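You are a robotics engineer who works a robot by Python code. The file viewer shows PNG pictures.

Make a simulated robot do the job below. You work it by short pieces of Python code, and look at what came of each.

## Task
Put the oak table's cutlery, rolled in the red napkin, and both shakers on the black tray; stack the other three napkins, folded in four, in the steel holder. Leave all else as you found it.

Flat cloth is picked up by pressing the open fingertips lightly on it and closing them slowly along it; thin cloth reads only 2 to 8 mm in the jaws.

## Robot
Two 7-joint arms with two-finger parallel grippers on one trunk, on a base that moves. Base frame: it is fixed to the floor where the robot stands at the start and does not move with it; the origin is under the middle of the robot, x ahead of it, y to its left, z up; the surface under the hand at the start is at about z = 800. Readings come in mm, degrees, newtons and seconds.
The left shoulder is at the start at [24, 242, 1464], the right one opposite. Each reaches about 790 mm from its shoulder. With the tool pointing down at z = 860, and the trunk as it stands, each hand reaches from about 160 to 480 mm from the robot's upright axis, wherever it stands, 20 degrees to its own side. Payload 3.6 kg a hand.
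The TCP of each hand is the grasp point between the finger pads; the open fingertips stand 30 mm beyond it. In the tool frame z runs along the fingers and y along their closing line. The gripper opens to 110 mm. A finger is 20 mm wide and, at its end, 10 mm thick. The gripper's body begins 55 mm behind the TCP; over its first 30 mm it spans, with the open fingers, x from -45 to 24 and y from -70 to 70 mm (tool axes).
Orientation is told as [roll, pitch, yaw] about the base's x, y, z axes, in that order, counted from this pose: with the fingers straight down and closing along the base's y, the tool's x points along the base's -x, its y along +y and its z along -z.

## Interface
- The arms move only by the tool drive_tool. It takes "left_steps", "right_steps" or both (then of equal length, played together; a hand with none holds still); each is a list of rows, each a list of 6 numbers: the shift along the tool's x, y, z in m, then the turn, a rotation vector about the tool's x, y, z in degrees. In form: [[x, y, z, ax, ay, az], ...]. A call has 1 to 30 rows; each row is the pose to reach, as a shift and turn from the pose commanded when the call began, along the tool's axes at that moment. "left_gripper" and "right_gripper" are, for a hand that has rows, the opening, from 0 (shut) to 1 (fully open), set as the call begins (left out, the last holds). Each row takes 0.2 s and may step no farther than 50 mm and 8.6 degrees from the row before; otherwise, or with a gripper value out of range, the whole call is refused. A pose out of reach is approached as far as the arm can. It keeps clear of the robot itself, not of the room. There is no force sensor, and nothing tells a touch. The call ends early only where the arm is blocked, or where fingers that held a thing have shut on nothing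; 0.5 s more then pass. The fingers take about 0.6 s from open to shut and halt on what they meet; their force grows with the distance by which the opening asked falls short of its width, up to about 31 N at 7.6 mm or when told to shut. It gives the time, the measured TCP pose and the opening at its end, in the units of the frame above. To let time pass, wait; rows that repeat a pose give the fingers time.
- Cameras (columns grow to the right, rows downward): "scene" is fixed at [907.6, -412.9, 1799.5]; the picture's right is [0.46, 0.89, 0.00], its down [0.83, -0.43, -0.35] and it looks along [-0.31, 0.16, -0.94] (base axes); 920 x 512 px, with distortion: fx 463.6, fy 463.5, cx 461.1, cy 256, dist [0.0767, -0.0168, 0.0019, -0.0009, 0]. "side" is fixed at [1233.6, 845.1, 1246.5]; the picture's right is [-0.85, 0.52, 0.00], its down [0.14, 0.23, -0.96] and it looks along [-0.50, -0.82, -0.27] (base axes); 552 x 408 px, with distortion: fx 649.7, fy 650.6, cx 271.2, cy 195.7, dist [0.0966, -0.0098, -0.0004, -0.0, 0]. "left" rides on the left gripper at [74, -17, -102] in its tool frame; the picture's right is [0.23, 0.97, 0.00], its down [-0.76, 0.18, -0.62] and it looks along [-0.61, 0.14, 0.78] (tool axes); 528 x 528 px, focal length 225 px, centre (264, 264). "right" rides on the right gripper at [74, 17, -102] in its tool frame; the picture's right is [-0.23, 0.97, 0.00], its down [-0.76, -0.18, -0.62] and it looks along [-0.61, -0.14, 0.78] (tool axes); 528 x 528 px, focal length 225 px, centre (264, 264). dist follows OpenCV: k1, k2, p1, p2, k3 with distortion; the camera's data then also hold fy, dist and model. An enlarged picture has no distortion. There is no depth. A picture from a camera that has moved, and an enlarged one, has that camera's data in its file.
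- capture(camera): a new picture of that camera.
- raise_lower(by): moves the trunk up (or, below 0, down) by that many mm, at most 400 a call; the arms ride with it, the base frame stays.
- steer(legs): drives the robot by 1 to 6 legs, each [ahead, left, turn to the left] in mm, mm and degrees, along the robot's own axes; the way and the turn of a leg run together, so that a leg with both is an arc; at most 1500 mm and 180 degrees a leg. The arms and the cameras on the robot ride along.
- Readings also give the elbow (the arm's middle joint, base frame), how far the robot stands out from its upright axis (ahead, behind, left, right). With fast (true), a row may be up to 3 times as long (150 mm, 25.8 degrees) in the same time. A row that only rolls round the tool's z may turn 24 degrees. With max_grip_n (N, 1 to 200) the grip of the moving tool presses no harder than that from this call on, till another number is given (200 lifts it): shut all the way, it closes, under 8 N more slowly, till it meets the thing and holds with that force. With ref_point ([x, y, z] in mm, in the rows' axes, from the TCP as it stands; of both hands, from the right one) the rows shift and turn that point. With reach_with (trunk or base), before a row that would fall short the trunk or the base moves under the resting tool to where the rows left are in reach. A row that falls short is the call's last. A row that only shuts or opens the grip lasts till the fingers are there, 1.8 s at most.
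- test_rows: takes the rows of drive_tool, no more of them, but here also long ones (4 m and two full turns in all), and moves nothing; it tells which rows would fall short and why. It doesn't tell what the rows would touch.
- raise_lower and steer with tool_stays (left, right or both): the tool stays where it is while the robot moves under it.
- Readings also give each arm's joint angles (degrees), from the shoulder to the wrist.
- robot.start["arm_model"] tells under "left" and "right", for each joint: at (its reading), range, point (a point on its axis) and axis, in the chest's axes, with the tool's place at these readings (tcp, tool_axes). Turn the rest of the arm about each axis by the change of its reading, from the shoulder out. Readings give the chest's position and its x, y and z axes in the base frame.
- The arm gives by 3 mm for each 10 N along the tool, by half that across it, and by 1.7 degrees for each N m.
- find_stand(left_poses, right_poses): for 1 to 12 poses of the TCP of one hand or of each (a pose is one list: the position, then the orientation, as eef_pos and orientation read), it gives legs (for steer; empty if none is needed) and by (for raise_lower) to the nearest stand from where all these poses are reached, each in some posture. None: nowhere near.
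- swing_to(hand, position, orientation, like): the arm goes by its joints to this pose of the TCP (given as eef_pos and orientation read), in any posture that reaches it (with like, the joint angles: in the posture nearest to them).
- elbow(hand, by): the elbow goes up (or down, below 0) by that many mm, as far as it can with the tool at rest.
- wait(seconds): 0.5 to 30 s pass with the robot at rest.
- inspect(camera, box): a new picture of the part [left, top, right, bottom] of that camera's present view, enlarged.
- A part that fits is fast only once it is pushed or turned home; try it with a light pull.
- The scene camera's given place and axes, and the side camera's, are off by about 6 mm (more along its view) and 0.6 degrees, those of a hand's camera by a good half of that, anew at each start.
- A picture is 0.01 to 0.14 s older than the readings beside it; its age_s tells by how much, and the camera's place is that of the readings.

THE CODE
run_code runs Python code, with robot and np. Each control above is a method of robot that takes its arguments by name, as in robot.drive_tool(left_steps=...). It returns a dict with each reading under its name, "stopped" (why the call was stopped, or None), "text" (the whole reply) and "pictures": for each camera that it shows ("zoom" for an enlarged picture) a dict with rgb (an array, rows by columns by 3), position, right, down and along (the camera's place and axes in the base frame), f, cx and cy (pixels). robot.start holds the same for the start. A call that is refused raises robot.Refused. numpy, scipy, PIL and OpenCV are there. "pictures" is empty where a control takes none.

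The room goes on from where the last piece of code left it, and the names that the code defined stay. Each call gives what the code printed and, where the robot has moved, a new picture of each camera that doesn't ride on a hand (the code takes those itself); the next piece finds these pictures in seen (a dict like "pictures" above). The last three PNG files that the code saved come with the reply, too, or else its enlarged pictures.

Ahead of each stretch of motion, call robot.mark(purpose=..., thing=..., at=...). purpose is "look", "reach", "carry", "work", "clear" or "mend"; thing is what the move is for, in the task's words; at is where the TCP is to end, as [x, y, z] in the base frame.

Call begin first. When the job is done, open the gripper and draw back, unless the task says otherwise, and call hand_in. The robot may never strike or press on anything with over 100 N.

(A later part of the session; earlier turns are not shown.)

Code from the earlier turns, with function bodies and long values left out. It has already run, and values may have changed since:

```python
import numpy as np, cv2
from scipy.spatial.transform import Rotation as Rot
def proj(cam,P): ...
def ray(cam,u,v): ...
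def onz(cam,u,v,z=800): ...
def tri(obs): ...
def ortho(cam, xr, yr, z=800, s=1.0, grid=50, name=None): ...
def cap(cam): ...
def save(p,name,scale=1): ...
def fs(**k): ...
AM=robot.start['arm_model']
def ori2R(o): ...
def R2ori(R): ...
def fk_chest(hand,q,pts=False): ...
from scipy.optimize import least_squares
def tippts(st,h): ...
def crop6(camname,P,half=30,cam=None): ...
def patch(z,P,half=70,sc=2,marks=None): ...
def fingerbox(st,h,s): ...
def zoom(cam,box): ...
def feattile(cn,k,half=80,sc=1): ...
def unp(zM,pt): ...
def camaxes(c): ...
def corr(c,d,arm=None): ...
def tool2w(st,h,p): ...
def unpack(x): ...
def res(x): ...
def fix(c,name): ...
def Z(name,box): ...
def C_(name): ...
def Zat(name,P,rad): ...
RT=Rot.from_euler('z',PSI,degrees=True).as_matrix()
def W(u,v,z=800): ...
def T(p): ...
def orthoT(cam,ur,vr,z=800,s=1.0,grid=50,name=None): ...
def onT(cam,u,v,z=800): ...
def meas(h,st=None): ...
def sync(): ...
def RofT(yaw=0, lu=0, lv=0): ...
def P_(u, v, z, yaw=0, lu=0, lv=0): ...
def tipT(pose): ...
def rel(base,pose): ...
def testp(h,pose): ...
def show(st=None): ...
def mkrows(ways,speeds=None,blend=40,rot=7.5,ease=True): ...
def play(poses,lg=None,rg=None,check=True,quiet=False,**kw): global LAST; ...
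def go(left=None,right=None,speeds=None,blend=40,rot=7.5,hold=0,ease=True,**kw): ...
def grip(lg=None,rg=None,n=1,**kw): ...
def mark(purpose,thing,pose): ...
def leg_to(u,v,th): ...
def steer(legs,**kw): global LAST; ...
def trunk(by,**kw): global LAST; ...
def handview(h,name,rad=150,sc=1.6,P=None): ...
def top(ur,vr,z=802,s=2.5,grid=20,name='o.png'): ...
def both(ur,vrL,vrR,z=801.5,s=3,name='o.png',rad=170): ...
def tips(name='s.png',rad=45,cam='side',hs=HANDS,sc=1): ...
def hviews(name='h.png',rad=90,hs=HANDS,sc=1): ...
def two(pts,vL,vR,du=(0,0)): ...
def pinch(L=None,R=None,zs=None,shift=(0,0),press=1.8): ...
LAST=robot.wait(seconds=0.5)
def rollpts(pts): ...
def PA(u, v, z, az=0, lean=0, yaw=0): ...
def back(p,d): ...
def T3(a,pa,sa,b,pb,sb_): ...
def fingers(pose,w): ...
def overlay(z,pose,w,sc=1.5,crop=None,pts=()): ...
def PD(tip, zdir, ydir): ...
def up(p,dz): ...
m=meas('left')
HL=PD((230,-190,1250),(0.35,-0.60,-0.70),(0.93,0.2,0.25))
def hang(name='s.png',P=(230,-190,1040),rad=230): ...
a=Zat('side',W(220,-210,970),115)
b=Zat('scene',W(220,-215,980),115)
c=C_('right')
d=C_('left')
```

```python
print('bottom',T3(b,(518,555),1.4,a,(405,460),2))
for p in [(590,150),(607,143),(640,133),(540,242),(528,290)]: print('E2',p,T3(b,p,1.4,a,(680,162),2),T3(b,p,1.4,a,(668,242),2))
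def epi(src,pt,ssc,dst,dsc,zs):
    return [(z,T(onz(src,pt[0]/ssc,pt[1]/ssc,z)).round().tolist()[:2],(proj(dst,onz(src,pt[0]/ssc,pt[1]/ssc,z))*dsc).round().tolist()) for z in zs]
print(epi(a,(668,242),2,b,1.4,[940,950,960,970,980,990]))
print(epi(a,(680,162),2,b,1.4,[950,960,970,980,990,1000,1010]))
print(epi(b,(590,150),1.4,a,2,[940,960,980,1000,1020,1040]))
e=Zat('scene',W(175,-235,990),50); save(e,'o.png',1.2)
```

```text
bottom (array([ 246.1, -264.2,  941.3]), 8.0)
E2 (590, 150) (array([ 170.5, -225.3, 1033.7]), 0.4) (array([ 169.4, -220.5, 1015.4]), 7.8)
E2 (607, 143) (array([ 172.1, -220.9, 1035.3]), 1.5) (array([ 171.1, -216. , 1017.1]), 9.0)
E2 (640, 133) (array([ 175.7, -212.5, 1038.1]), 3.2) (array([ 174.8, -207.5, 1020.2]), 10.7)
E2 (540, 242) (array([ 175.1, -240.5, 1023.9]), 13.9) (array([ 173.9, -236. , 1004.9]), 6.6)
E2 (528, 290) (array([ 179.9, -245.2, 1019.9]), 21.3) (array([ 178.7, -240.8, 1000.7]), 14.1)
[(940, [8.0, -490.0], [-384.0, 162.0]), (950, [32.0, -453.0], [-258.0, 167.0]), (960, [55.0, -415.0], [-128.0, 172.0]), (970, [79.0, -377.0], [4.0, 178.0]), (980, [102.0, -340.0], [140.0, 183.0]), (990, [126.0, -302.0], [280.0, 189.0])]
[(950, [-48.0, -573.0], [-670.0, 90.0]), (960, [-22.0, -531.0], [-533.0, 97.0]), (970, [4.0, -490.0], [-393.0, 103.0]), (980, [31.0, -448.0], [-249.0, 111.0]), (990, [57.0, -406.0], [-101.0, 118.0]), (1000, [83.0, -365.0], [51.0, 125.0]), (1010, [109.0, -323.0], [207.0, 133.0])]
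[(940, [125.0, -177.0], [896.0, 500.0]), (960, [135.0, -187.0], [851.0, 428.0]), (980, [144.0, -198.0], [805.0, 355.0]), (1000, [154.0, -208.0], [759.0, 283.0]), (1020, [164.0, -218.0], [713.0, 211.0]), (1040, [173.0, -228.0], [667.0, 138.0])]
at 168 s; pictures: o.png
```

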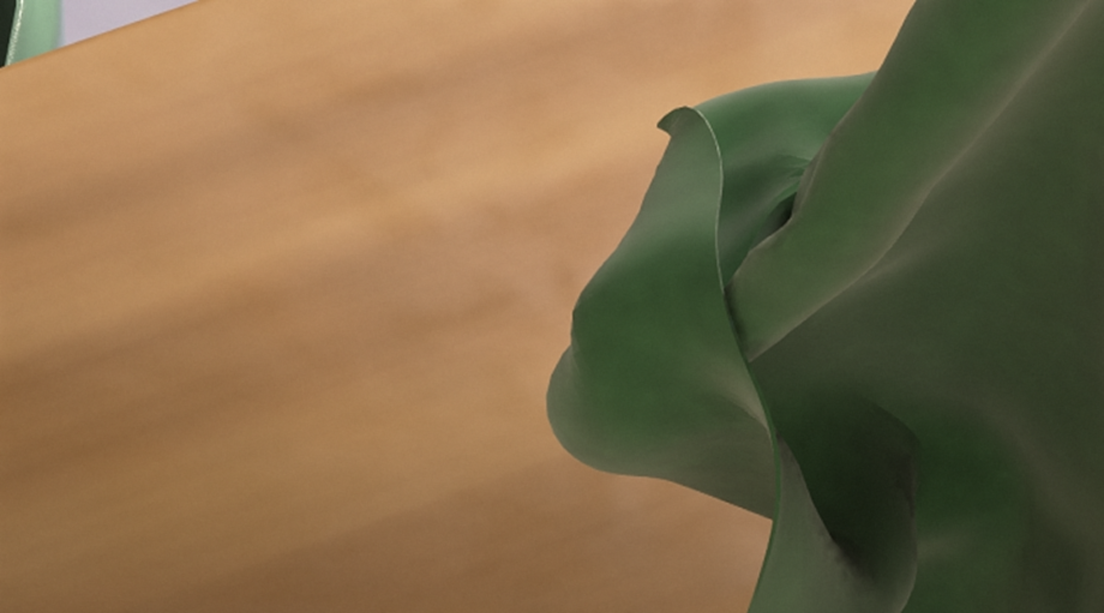

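```python
print(epi(b,(518,555),1.4,a,2,[900,920,930,940,950,960,980]))
mark('reach','green napkin',PD((180,-230,1020),(0.45,0.88,-0.1),(-0.88,0.45,0)))
RP=PD((130,-370,1010),(0.5,0.85,-0.12),(-0.85,0.5,0))
go(right=[RP],rg=40)
c=C_('right'); save(c,'h.png',2)
```

```text
[(900, [241.0, -251.0], [416.0, 615.0]), (920, [247.0, -259.0], [384.0, 546.0]), (930, [250.0, -263.0], [367.0, 511.0]), (940, [254.0, -268.0], [351.0, 476.0]), (950, [257.0, -272.0], [335.0, 441.0]), (960, [260.0, -276.0], [319.0, 406.0]), (980, [267.0, -284.0], [286.0, 336.0])]
TEST: right hand would fall short: row 4, 5, 6, 7, 8, 9, 10, 11 (row 4: the arm would meet the robot's body; short by 19.0 mm and 5.0 degrees; another posture of the arm reaches the last pose; with reach_with the robot looks for a place from which the rows are in reach)
at 168 s; pictures: scene, side, h.png
```

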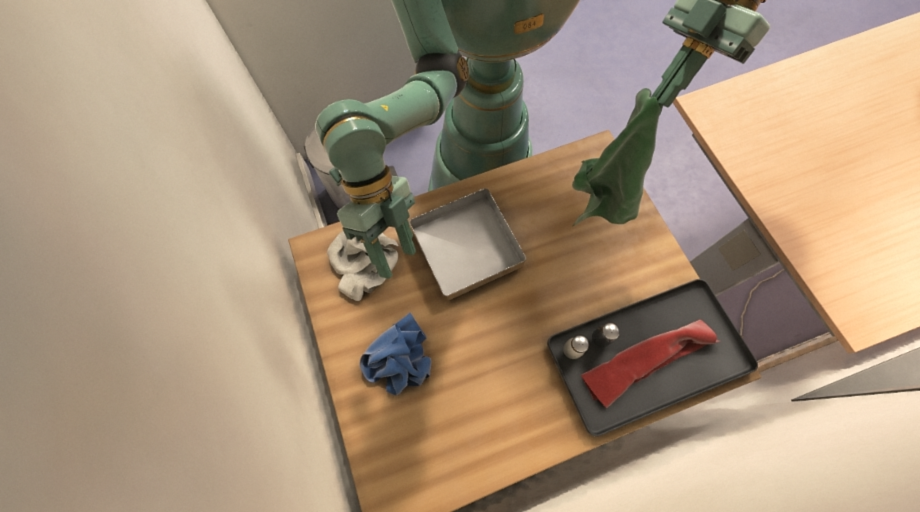

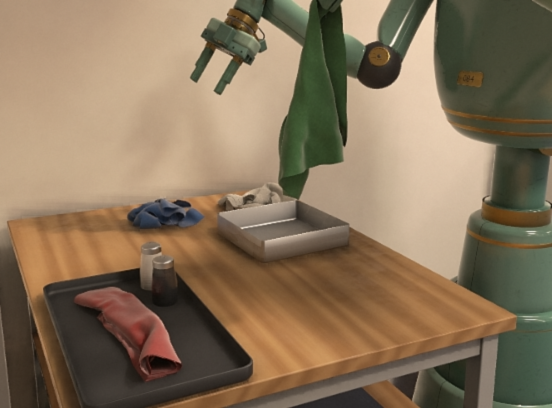

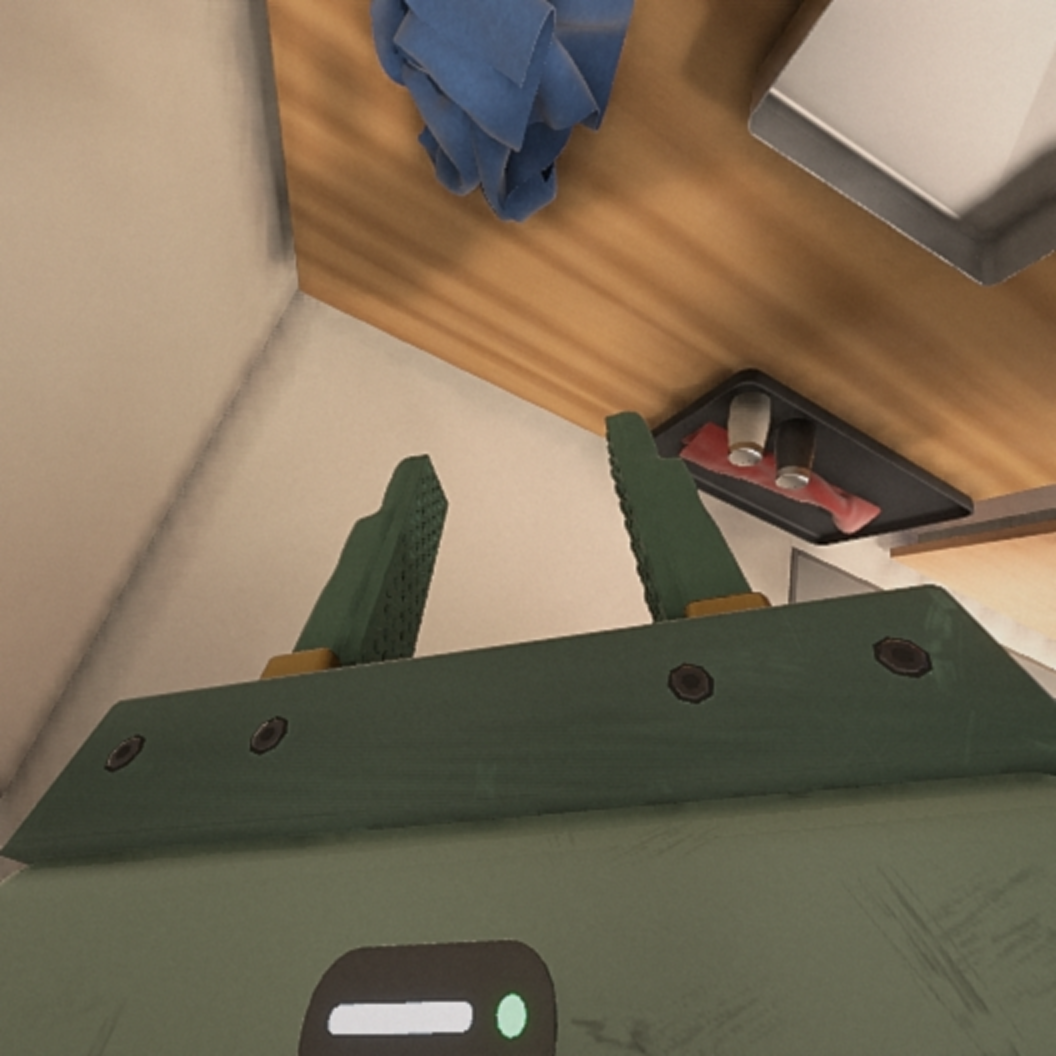

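```python
def chest(st=None):
    st=st or LAST; return np.array(st['chest position']),np.array(st['chest axes']).T
def fkw(h,q,ch=None):
    c,Rc=ch or chest(); t,R,P,Ax=fk_chest(h,q,True); return c+Rc@t,Rc@R,(Rc@P.T).T+c
def ik(h,pose,q0,elb=None,ch=None,w=0.02):
    lo,hi=np.array(AM[h]['range']).T; q0=np.clip(q0,lo+3,hi-3)
    def f(q):
        t,R,P=fkw(h,q,ch); r=list(t-pose[0])+list(200*Rot.from_matrix(R.T@pose[1]).as_rotvec())+list(w*(q-q0))
        if elb is not None: r+=list(0.02*(T(P[3])-elb))
        return np.array(r)
    s=least_squares(f,q0,bounds=(lo+2,hi-2)); t,R,P=fkw(h,s.x,ch)
    return s.x.round(1),round(float(np.linalg.norm(s.fun[:6])),1),T(P[3]).round()
q=np.array(LAST['right_joint angles'])
for el in [(-180,-600,1120),(-200,-680,1170)]:
    print(ik('right',RP,np.array([0,20,0,90,130,60,60.]),elb=np.array(el),w=0.005))
    print(ik('right',RP,q,elb=np.array(el),w=0.005))
```

```text
(array([ 13.2, -21. ,  56.3,  88.2, 162. , 162. ,   1.7]), 41.7, array([-127., -387., 1111.]))
(array([ 13.2, -21. ,  56.3,  88.2, 162. , 162. ,   1.7]), 41.7, array([-127., -387., 1111.]))
(array([ 13.2, -21. ,  56.3,  88.2, 162. , 162. ,   1.7]), 41.7, array([-127., -387., 1111.]))
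(array([ 13.2, -21. ,  56.3,  88.2, 162. , 162. ,   1.7]), 41.7, array([-127., -387., 1111.]))
at 168 s; pictures: none, as the robot has not moved
```

```python
rng=np.random.default_rng(0)
def ikall(h,pose,elb=None,n=25,ch=None):
    lo,hi=np.array(AM[h]['range']).T; out=[]
    for i in range(n):
        q0=rng.uniform(lo,hi); q0[0]=rng.uniform(-20,60);q0[1]=rng.uniform(0,40);q0[2]=rng.uniform(-50,50);q0[3]=90
        s=ik(h,pose,q0,elb=elb,ch=ch,w=0.001)
        if s[1]<1 and not any(np.abs(s[0]-o[0]).max()<8 for o in out): out.append(s)
    return out
print(RT.T@RP[1], q)
for s in ikall('right',RP,elb=np.array([-200,-620,1130])): print(s)
```

```text
[[-0.06 -0.86  0.5 ]
 [-0.1   0.51  0.86]
 [-0.99  0.   -0.12]] [ 31.3 -11.3  39.3 109.9 131.2 123.   56.3]
(array([-12.7,  32.6, -16.8,  98.6, 135.5, -46.4, -92.8]), 0.0, array([-241., -638., 1135.]))
(array([-12.7,  32.6, -16.9,  98.6, -68.6,  46.3,  63. ]), 0.0, array([-241., -638., 1136.]))
(array([  10.5,   54.4,  -59.4,   98.6, -162. ,  -31.5, -146.8]), 0.1, array([-156., -716., 1205.]))
at 168 s; pictures: none, as the robot has not moved
```

```python
for nm,p in [('down y90 near',P_(60,-300,1000,yaw=90)),('down y90 far',P_(250,-300,900,yaw=90,lv=30)),('y0',P_(150,-200,850,yaw=0)),('y180',P_(150,-200,850,yaw=180)),('y-90',P_(200,-300,900,yaw=-90,lv=20)),('blue',P_(280,-635,815,yaw=90,lu=35))]:
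    print(nm)
    for s in ikall('right',p,elb=np.array([-100,-580,1130]),n=14): print('  ',s)
```

```text
down y90 near
   (array([ -3.2, -19.5, -21.9, 116.5,  85.1, 162. ,  28.6]), 0.3, array([-201., -362., 1110.]))
   (array([  24.5,   16.6,  -55. ,  116.5,   93.3, -150.5,   37.5]), 0.0, array([ -68., -542., 1127.]))
   (array([ 24.4,  16.6, -55. , 116.5, 148.8, 150.5,  93. ]), 0.0, array([ -68., -542., 1127.]))
   (array([  -3.2,  -19.5,  -21.9,  116.5,   50. , -162. ,   -6.5]), 0.3, array([-201., -362., 1110.]))
   (array([  54.8,   26.4,  -87.8,  116.5, -162. ,  111.8,  142.7]), 0.1, array([  32., -588., 1229.]))
down y90 far
   (array([ 35.3,  10.5, -37.6,  57.4,  80.7, -83.9, -48.2]), 0.1, array([ -11., -515., 1157.]))
   (array([ 29.6, -12.5,   9.7,  57.5, 162. , 103.6,  53.9]), 0.1, array([ -34., -413., 1146.]))
   (array([  35.3,   10.5,  -37.6,   57.5, -147.7,   83.8,   83.4]), 0.1, array([ -11., -515., 1157.]))
y0
   (array([ 35.1,  -6. , -63.7,  55.5,  56.1, -93.7,  82.5]), 0.1, array([ -22., -417., 1153.]))
   (array([  43.5,   -3.3,  -80.6,   55.5, -162. ,   86.6, -142.9]), 0.1, array([   7., -429., 1175.]))
   (array([  27.6,  -11.1,  -46.8,   55.5,  162. ,   98.1, -164.8]), 0.1, array([ -52., -395., 1140.]))
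y180
   (array([ 27.7, -11.1, -46.8,  55.5, 162. ,  98.1,  15.2]), 0.1, array([ -52., -395., 1140.]))
   (array([  43.5,   -3.3,  -80.6,   55.5, -162. ,   86.6,   37.1]), 0.1, array([   7., -429., 1175.]))
   (array([ 35.2,  -6. , -63.8,  55.5,  56.2, -93.7, -97.5]), 0.1, array([ -22., -417., 1153.]))
y-90
   (array([ 29. ,  13.8, -42.7,  75.5,  72.1, -92.3, 151. ]), 0.0, array([ -42., -531., 1139.]))
   (array([  29.4,   14.2,  -43.5,   75.5, -162. ,   91.7,  -83.3]), 0.0, array([ -40., -533., 1140.]))
   (array([  19. ,   -6.1,  -10.8,   75.5,  162. ,  109.1, -112.2]), 0.1, array([ -83., -438., 1115.]))
blue
   (array([ 16.4,  20.1,  -4. ,  52.4,  42. , -39.8, -95.6]), 0.0, array([ -99., -582., 1126.]))
   (array([  16.4,   20.1,   -3.9,   52.4, -158.6,   39.9,   63.8]), 0.0, array([ -99., -581., 1126.]))
   (array([ 37.8,  -8.2,  78.9,  52.4, 162. ,  52. ,   0.5]), 0.1, array([ -14., -460., 1153.]))
at 168 s; pictures: none, as the robot has not moved
```

```python
def swing(h,pose,like):
    global LAST
    LAST=robot.swing_to(hand=h,position=[float(x) for x in pose[0]],orientation=[float(x) for x in R2ori(pose[1])],like=[float(x) for x in like])
    sync(); show()
    if LAST['stopped']: print(LAST['text'])
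q1=np.array([-12.7,32.6,-16.8,98.6,135.5,-46.4,-92.8]); ok=True
for t in np.linspace(0,1,9):
    tcp,R,P=fkw('right',q+(q1-q)*t); tp=T(tcp+30*R[:,2]); print(round(t,2),tp.round(),T(P[5]).round(),T(P[3]).round())
    ok&=tp[1]>-760 and tp[2]>930 and tp[1]<-340
print(ok)
if ok:
    swing('right',RP,q1)
    c=C_('right'); save(c,'h.png',2)
```

```text
0.0 [ 266. -621. 1101.] [ 142. -620. 1283.] [ -30. -433. 1145.]
0.12 [ 266. -694. 1104.] [ 146. -615. 1271.] [ -52. -460. 1128.]
0.25 [ 277. -740. 1133.] [ 148. -607. 1251.] [ -77. -487. 1115.]
0.38 [ 300. -743. 1170.] [ 146. -597. 1226.] [-105. -513. 1107.]
0.5 [ 325. -701. 1193.] [ 138. -585. 1194.] [-133. -540. 1103.]
0.62 [ 335. -623. 1187.] [ 123. -574. 1156.] [-162. -565. 1104.]
0.75 [ 313. -526. 1146.] [  99. -565. 1116.] [-190. -590. 1110.]
0.88 [ 245. -435. 1081.] [  64. -560. 1075.] [-216. -614. 1121.]
1.0 [ 130. -370. 1010.] [  19. -559. 1036.] [-241. -638. 1136.]
True
t 171.9 stopped None
left tip [ 230.2 -191.  1251.9] cmd [ 230.2 -191.  1251.9] ori [21.2, -39.9, -96.7] open 1.9 elb [  28.  143. 1243.] q [52.8, 29.0, -39.8, 116.9, 94.9, -100.4, 11.7]
right tip [ 129.  -369.5 1009.6] cmd [ 129.  -369.5 1009.6] ori [-0.4, -83.2, 54.2] open 52.4 elb [-245. -632. 1132.] q [-13.3, 31.2, -15.1, 98.9, 133.8, -48.0, -91.2]
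base [-233. -235.] 0.4 chest [-225. -235. 1401.] bow 1.4 [-515.0, 248.0]
at 172 s; pictures: scene, side, h.png
```

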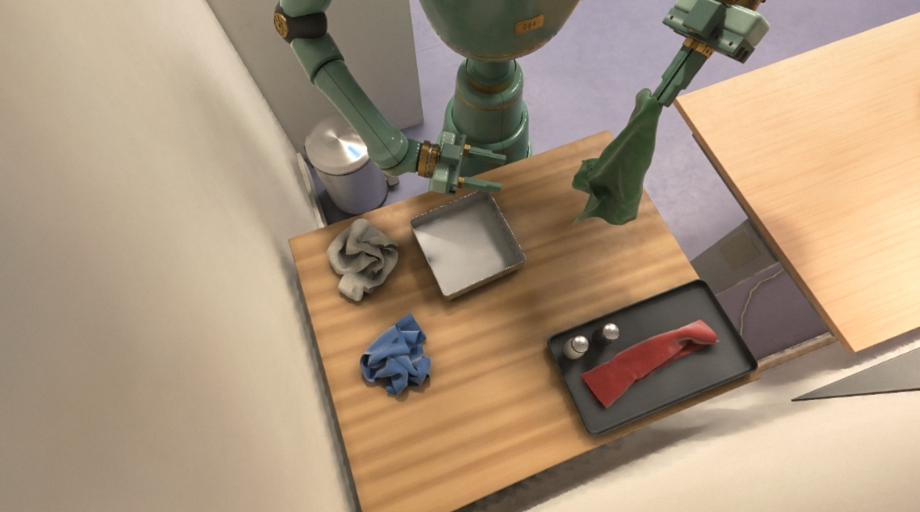

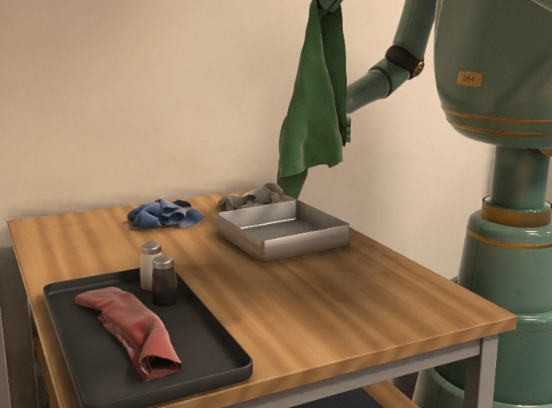

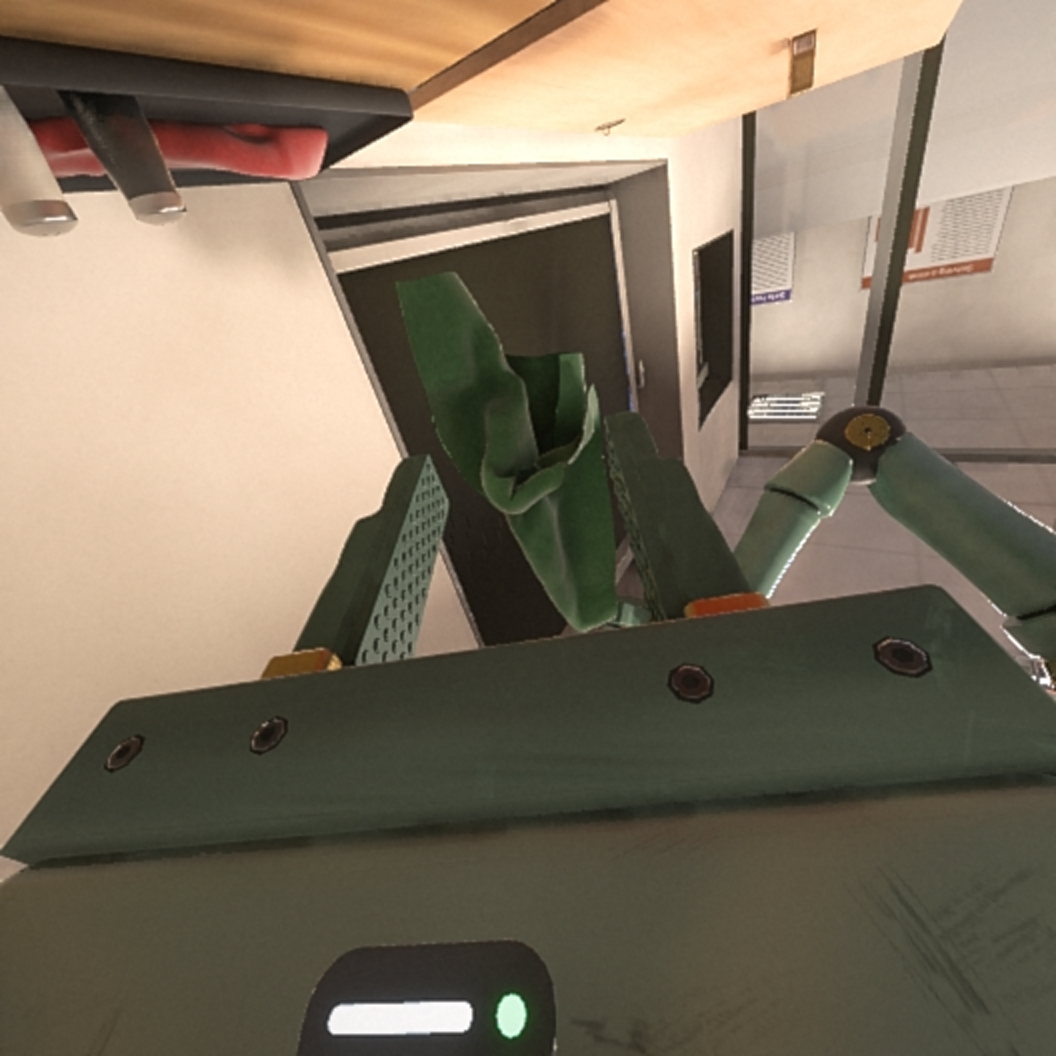

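```python
h1=Z('right',[170,125,350,305]); save(h1['rgb'][::-1,::-1].copy(),'h.png',1.8)
a=Zat('side',W(220,-210,1010),100); b=Zat('scene',W(215,-225,1000),80); save(a,'s.png',2); save(b,'o.png',1.4)
```

```text
at 172 s; pictures: h.png, s.png, o.png
```

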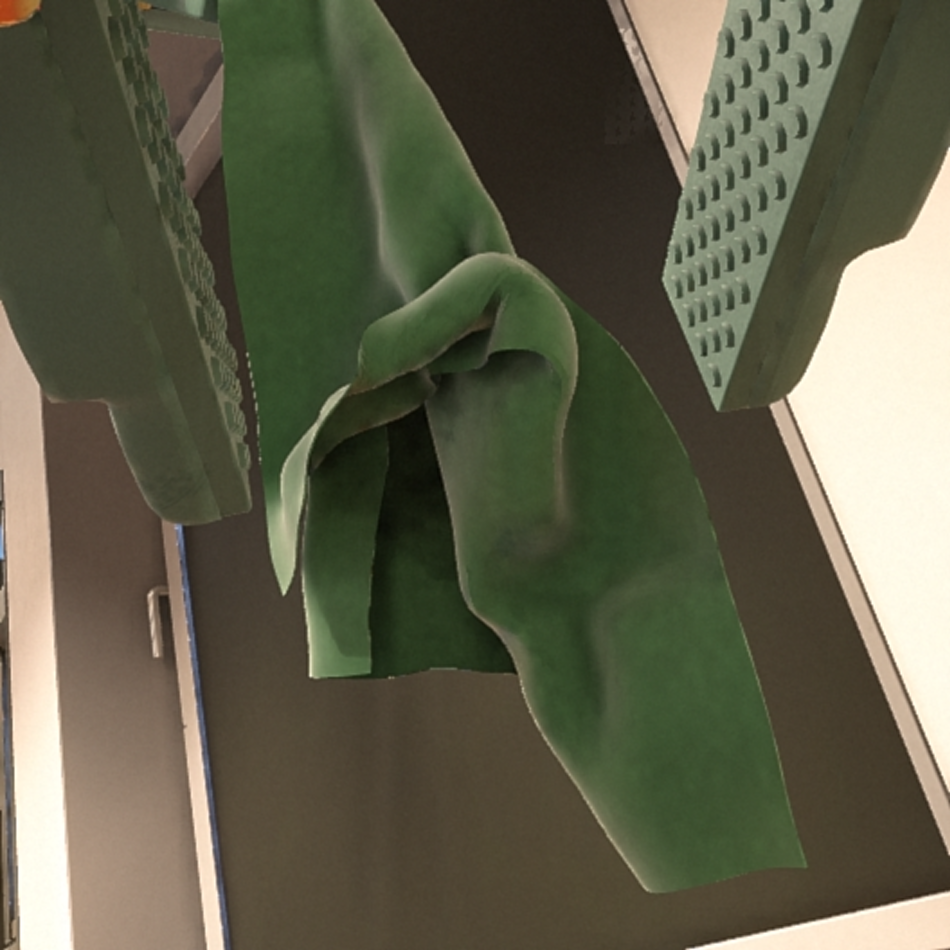

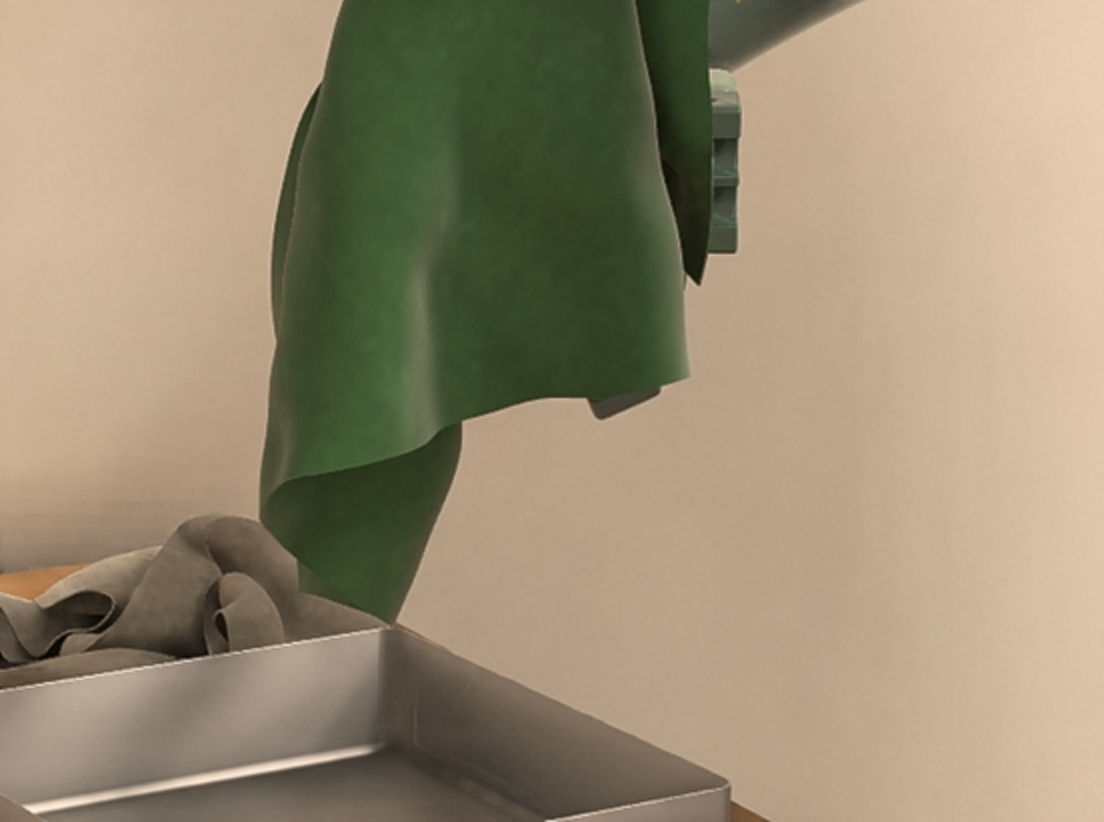

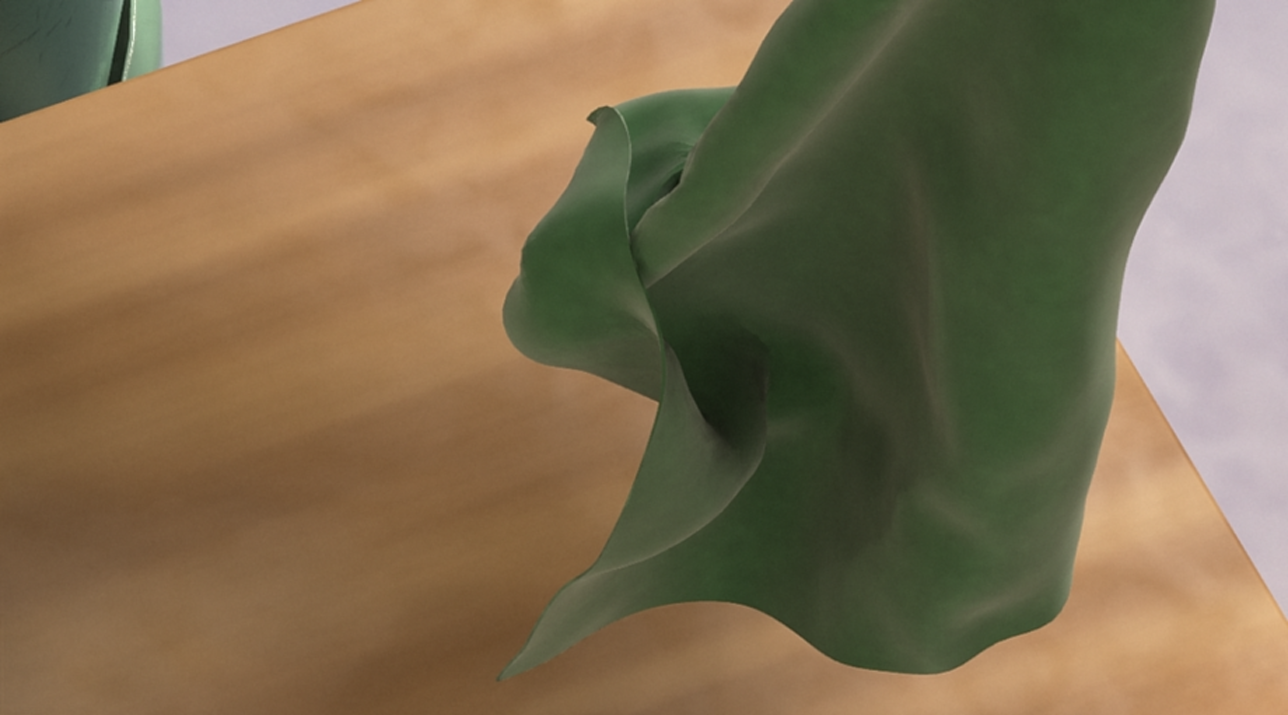

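```python
def fl(p,sc=1.8,n=528): return (n*sc-1-p[0],n*sc-1-p[1])
print('bottom',T3(b,(499,681),1.4,a,(299,591),2),T3(b,(499,681),1.4,h1,fl((805,866)),1.8),T3(a,(299,591),2,h1,fl((805,866)),1.8))
print('fold',T3(a,(390,625),2,h1,fl((652,892)),1.8))
print('tip',T3(a,(700,285),2,h1,fl((285,595)),1.8),T3(b,(588,120),1.4,h1,fl((285,595)),1.8))
print('E1 fold',T3(a,(690,377),2,h1,fl((311,677)),1.8))
for p in [(548,603),(600,560),(660,400),(630,230),(610,108),(505,315)]:
    print(p,[(z,xy,np.round(fl(uv)).tolist()) for z,xy,uv in epi(b,p,1.4,h1,1.8,[950,980,1010,1040,1070])])
m=meas('left'); x=Z('left',[200,120,330,250])['rgb']; y=Zat('scene',m[0]+40*m[1][:,2],40)['rgb']; w=Z('side',[290,0,380,70])['rgb']
save(np.hstack([x[:411],y[50:461,250:700],w[:,60:500]]),'h.png')
```

```text
bottom (array([ 259.3, -270.7,  954. ]), 0.3) (array([ 259.7, -271.3,  953.6]), 1.0) (array([ 257.9, -274.1,  953. ]), 0.2)
fold (array([ 256. , -227.6,  955.5]), 0.1)
tip (array([ 203.5, -171.6, 1046.5]), 0.3) (array([ 173. , -225.8, 1031.1]), 2.7)
E1 fold (array([ 213.3, -159.9, 1027.2]), 0.7)
(548, 603) [(950, [244.0, -250.0], [684.0, 915.0]), (980, [254.0, -263.0], [712.0, 743.0]), (1010, [265.0, -276.0], [738.0, 586.0]), (1040, [275.0, -289.0], [761.0, 443.0]), (1070, [285.0, -302.0], [783.0, 311.0])]
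(600, 560) [(950, [239.0, -234.0], [618.0, 932.0]), (980, [249.0, -247.0], [650.0, 763.0]), (1010, [260.0, -261.0], [680.0, 609.0]), (1040, [270.0, -274.0], [707.0, 467.0]), (1070, [281.0, -288.0], [733.0, 336.0])]
(660, 400) [(950, [206.0, -202.0], [419.0, 984.0]), (980, [218.0, -216.0], [466.0, 814.0]), (1010, [230.0, -231.0], [510.0, 657.0]), (1040, [241.0, -246.0], [550.0, 513.0]), (1070, [253.0, -260.0], [587.0, 380.0])]
(630, 230) [(950, [163.0, -187.0], [208.0, 1042.0]), (980, [176.0, -202.0], [275.0, 857.0]), (1010, [189.0, -218.0], [336.0, 690.0]), (1040, [202.0, -233.0], [392.0, 537.0]), (1070, [215.0, -248.0], [443.0, 396.0])]
(610, 108) [(950, [130.0, -176.0], [35.0, 1089.0]), (980, [145.0, -192.0], [120.0, 893.0]), (1010, [159.0, -208.0], [196.0, 716.0]), (1040, [173.0, -223.0], [265.0, 556.0]), (1070, [188.0, -239.0], [329.0, 410.0])]
(505, 315) [(950, [172.0, -225.0], [331.0, 1012.0]), (980, [185.0, -239.0], [393.0, 815.0]), (1010, [198.0, -253.0], [449.0, 639.0]), (1040, [211.0, -267.0], [499.0, 480.0]), (1070, [224.0, -281.0], [544.0, 336.0])]
at 172 s; pictures: h.png
```

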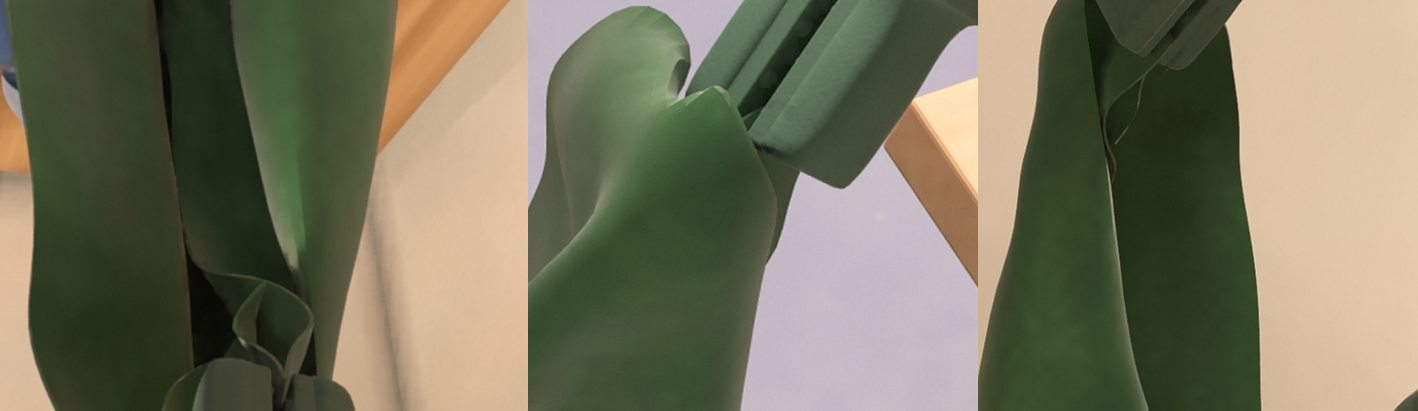

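```python
GB=PD((260,-251,965),(0.33,0.94,-0.03),(-0.94,0.33,0))
mark('reach','green napkin',GB)
go(right=[back(GB,85),back(GB,40)],speeds=[36,20],blend=35,rg=36)
def hflip(h,pose=None,w=30,rad=90,name='h.png',sc=1.6):
    m=meas(h);c=C_(h);u,v=proj(c,m[0]+30*m[1][:,2]); z=Z(h,[u-rad,v-rad-20,u+rad,v+rad-20]); save(overlay(z,pose,w,sc),name); return z
h1=hflip('right',GB,36)
b=Zat('scene',W(255,-275,960),55); save(overlay(b,GB,36,1.0),'o.png')
```

```text
t 173.6 stopped None
left tip [ 230.2 -190.6 1252.2] cmd [ 230.2 -191.  1251.9] ori [21.2, -39.9, -96.7] open 1.9 elb [  28.  143. 1243.] q [52.8, 29.0, -39.8, 117.0, 95.0, -100.4, 11.7]
right tip [ 248.2 -289.2  966.3] cmd [ 246.8 -288.7  966.2] ori [4.8, -88.2, 60.1] open 36.2 elb [ -72. -528. 1122.] q [21.7, 11.8, -22.7, 48.2, 142.4, -74.6, -96.6]
base [-233. -235.] 0.4 chest [-224. -235. 1401.] bow 1.4 [-515.0, 248.0]
at 174 s; pictures: scene, side, h.png, o.png
```

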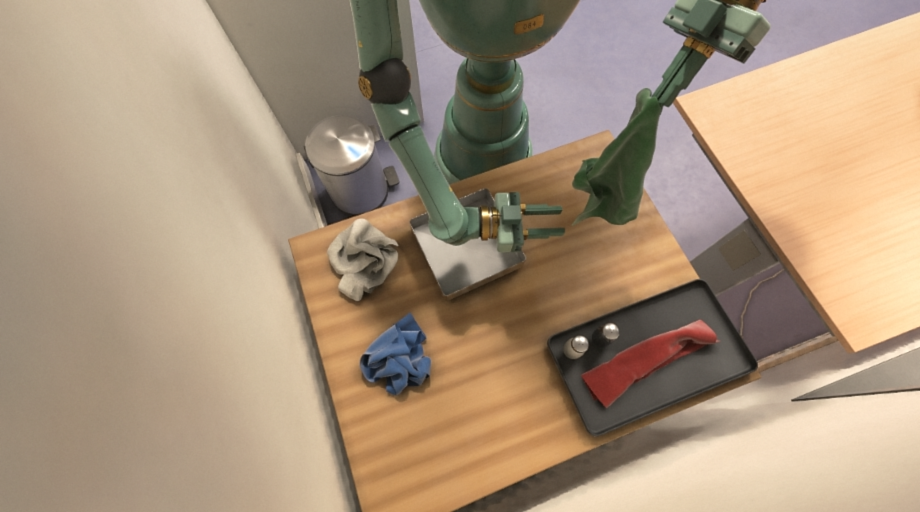

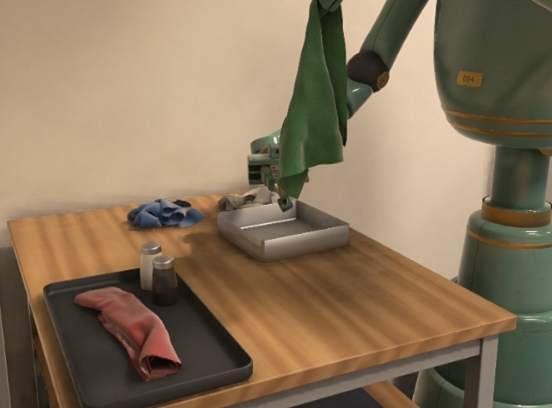

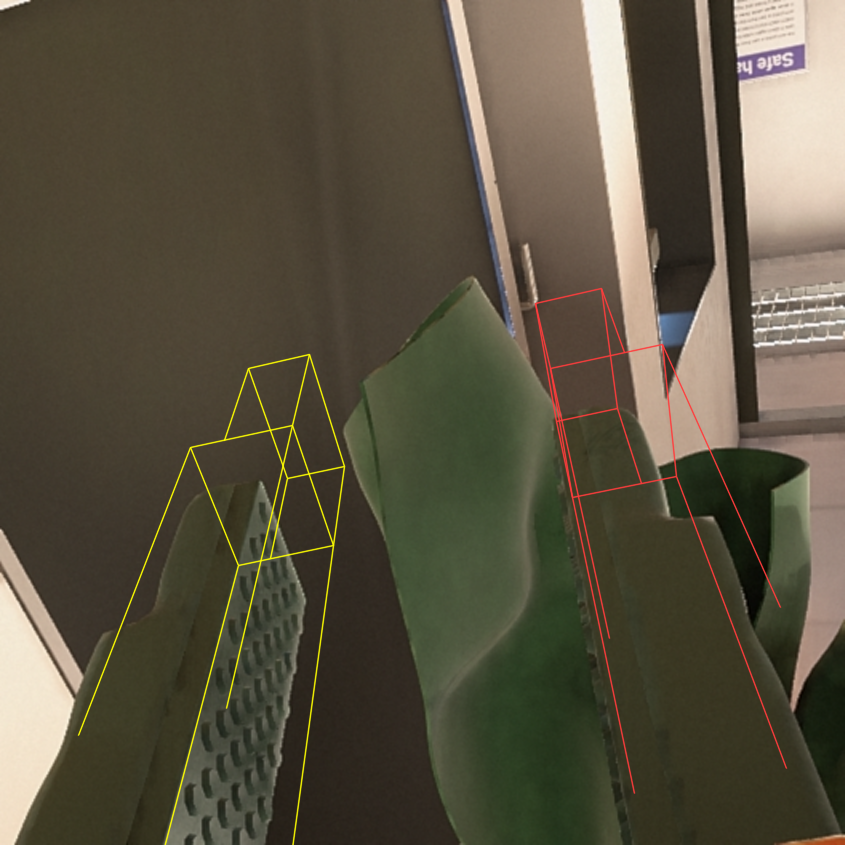

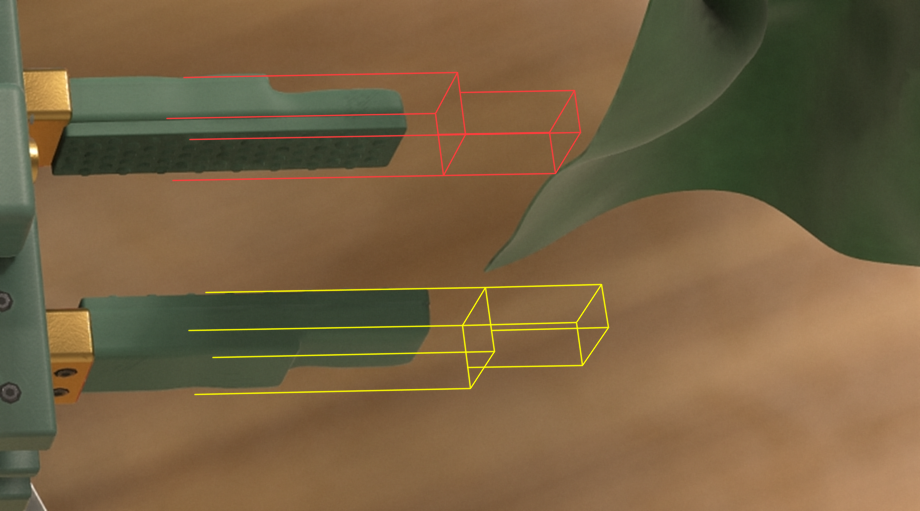

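```python
GB=PD((260,-251,964),(0.33,0.94,-0.03),(-0.94,0.33,0))
go(right=[GB],speeds=14,quiet=True)
a1=Z('right',[190,160,330,300])['rgb']
grip(rg=0)
b1=Z('right',[190,160,330,300])['rgb']
save(np.hstack([a1,b1]),'h.png')
b=Zat('scene',W(255,-255,965),45); save(b,'o.png')
```

```text
t 175.4 stopped None
left tip [ 229.9 -190.7 1252.2] cmd [ 230.2 -191.  1251.9] ori [21.2, -39.9, -96.7] open 1.9 elb [  28.  143. 1243.] q [52.8, 29.0, -39.8, 117.0, 95.0, -100.4, 11.7]
right tip [ 261.2 -252.   964.3] cmd [ 260. -251.  964.] ori [3.7, -88.2, 61.1] open 1.6 elb [ -52. -499. 1128.] q [25.4, 6.4, -22.8, 41.6, 140.2, -73.0, -99.6]
base [-233. -235.] 0.4 chest [-225. -235. 1401.] bow 1.4 [-515.0, 248.0]
at 176 s; pictures: scene, side, h.png, o.png
```

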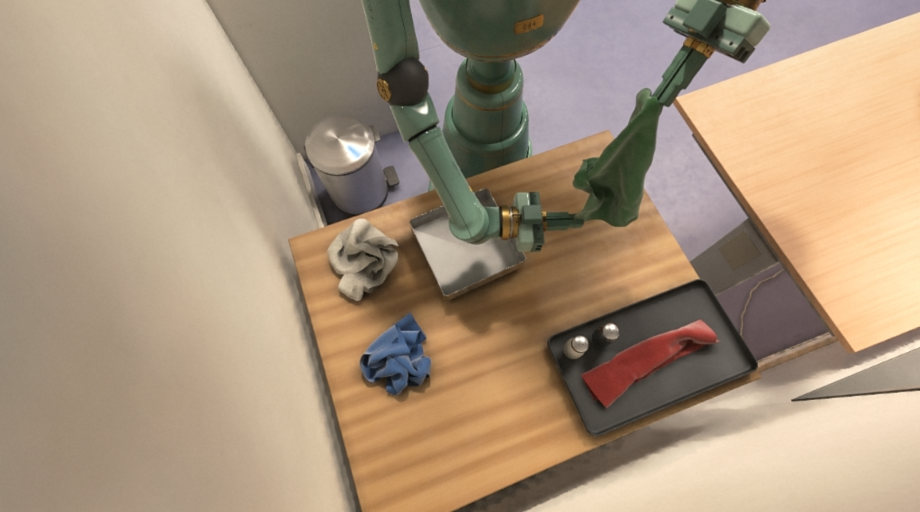

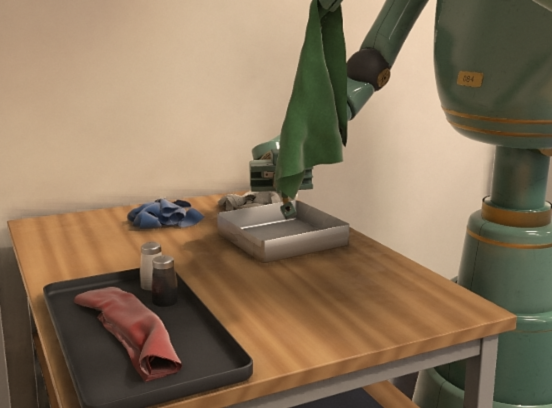

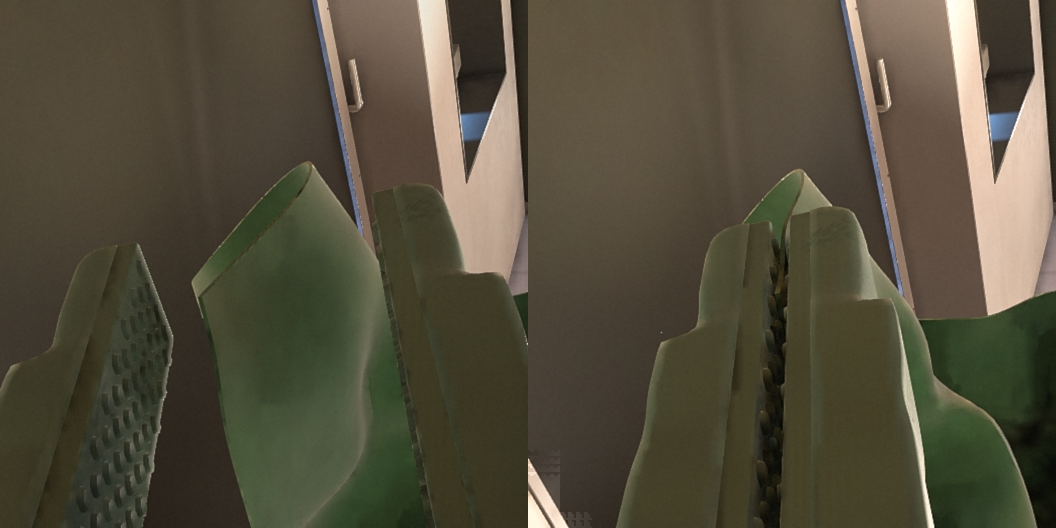

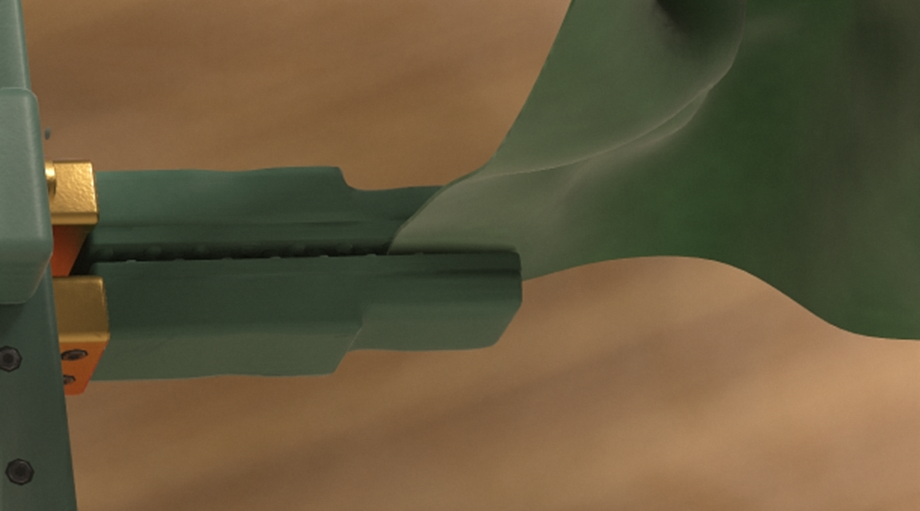

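```python
mark('work','green napkin',PD((230,-400,1130),(0.3,0.75,-0.6),(-0.94,0.33,0)))
L1=PD((225,-110,1235),(0.35,-0.65,-0.65),(0.93,0.25,0.22)); R1=PD((240,-340,1010),(0.3,0.92,-0.25),(-0.94,0.33,0))
L2=PD((215,-50,1130),(0.3,-0.75,-0.58),(0.93,0.3,0.1)); R2=PD((225,-395,1130),(0.3,0.75,-0.6),(-0.94,0.33,0))
go(left=[L1,L2],right=[R1,R2],speeds=32,blend=90)
a=Zat('side',W(220,-220,1040),200); b=Zat('scene',W(220,-220,1060),170); save(a,'s.png',1.8); save(b,'o.png',1.3)
```

```text
t 178.6 stopped None
left tip [ 214.4  -50.1 1129.5] cmd [ 215.  -50. 1130.] ori [9.8, -54.1, -85.9] open 1.9 elb [-116.  211. 1181.] q [16.9, 42.0, -14.3, 108.8, 107.6, -81.1, -28.7]
right tip [ 225.6 -396.  1129.9] cmd [ 225. -395. 1130.] ori [-1.6, -53.1, 64.4] open 1.6 elb [ -82. -718. 1243.] q [32.2, 54.0, -39.4, 108.5, 107.2, -60.6, -24.2]
base [-233. -235.] 0.4 chest [-225. -235. 1402.] bow 1.4 [-515.0, 248.0]
at 179 s; pictures: scene, side, s.png, o.png
```

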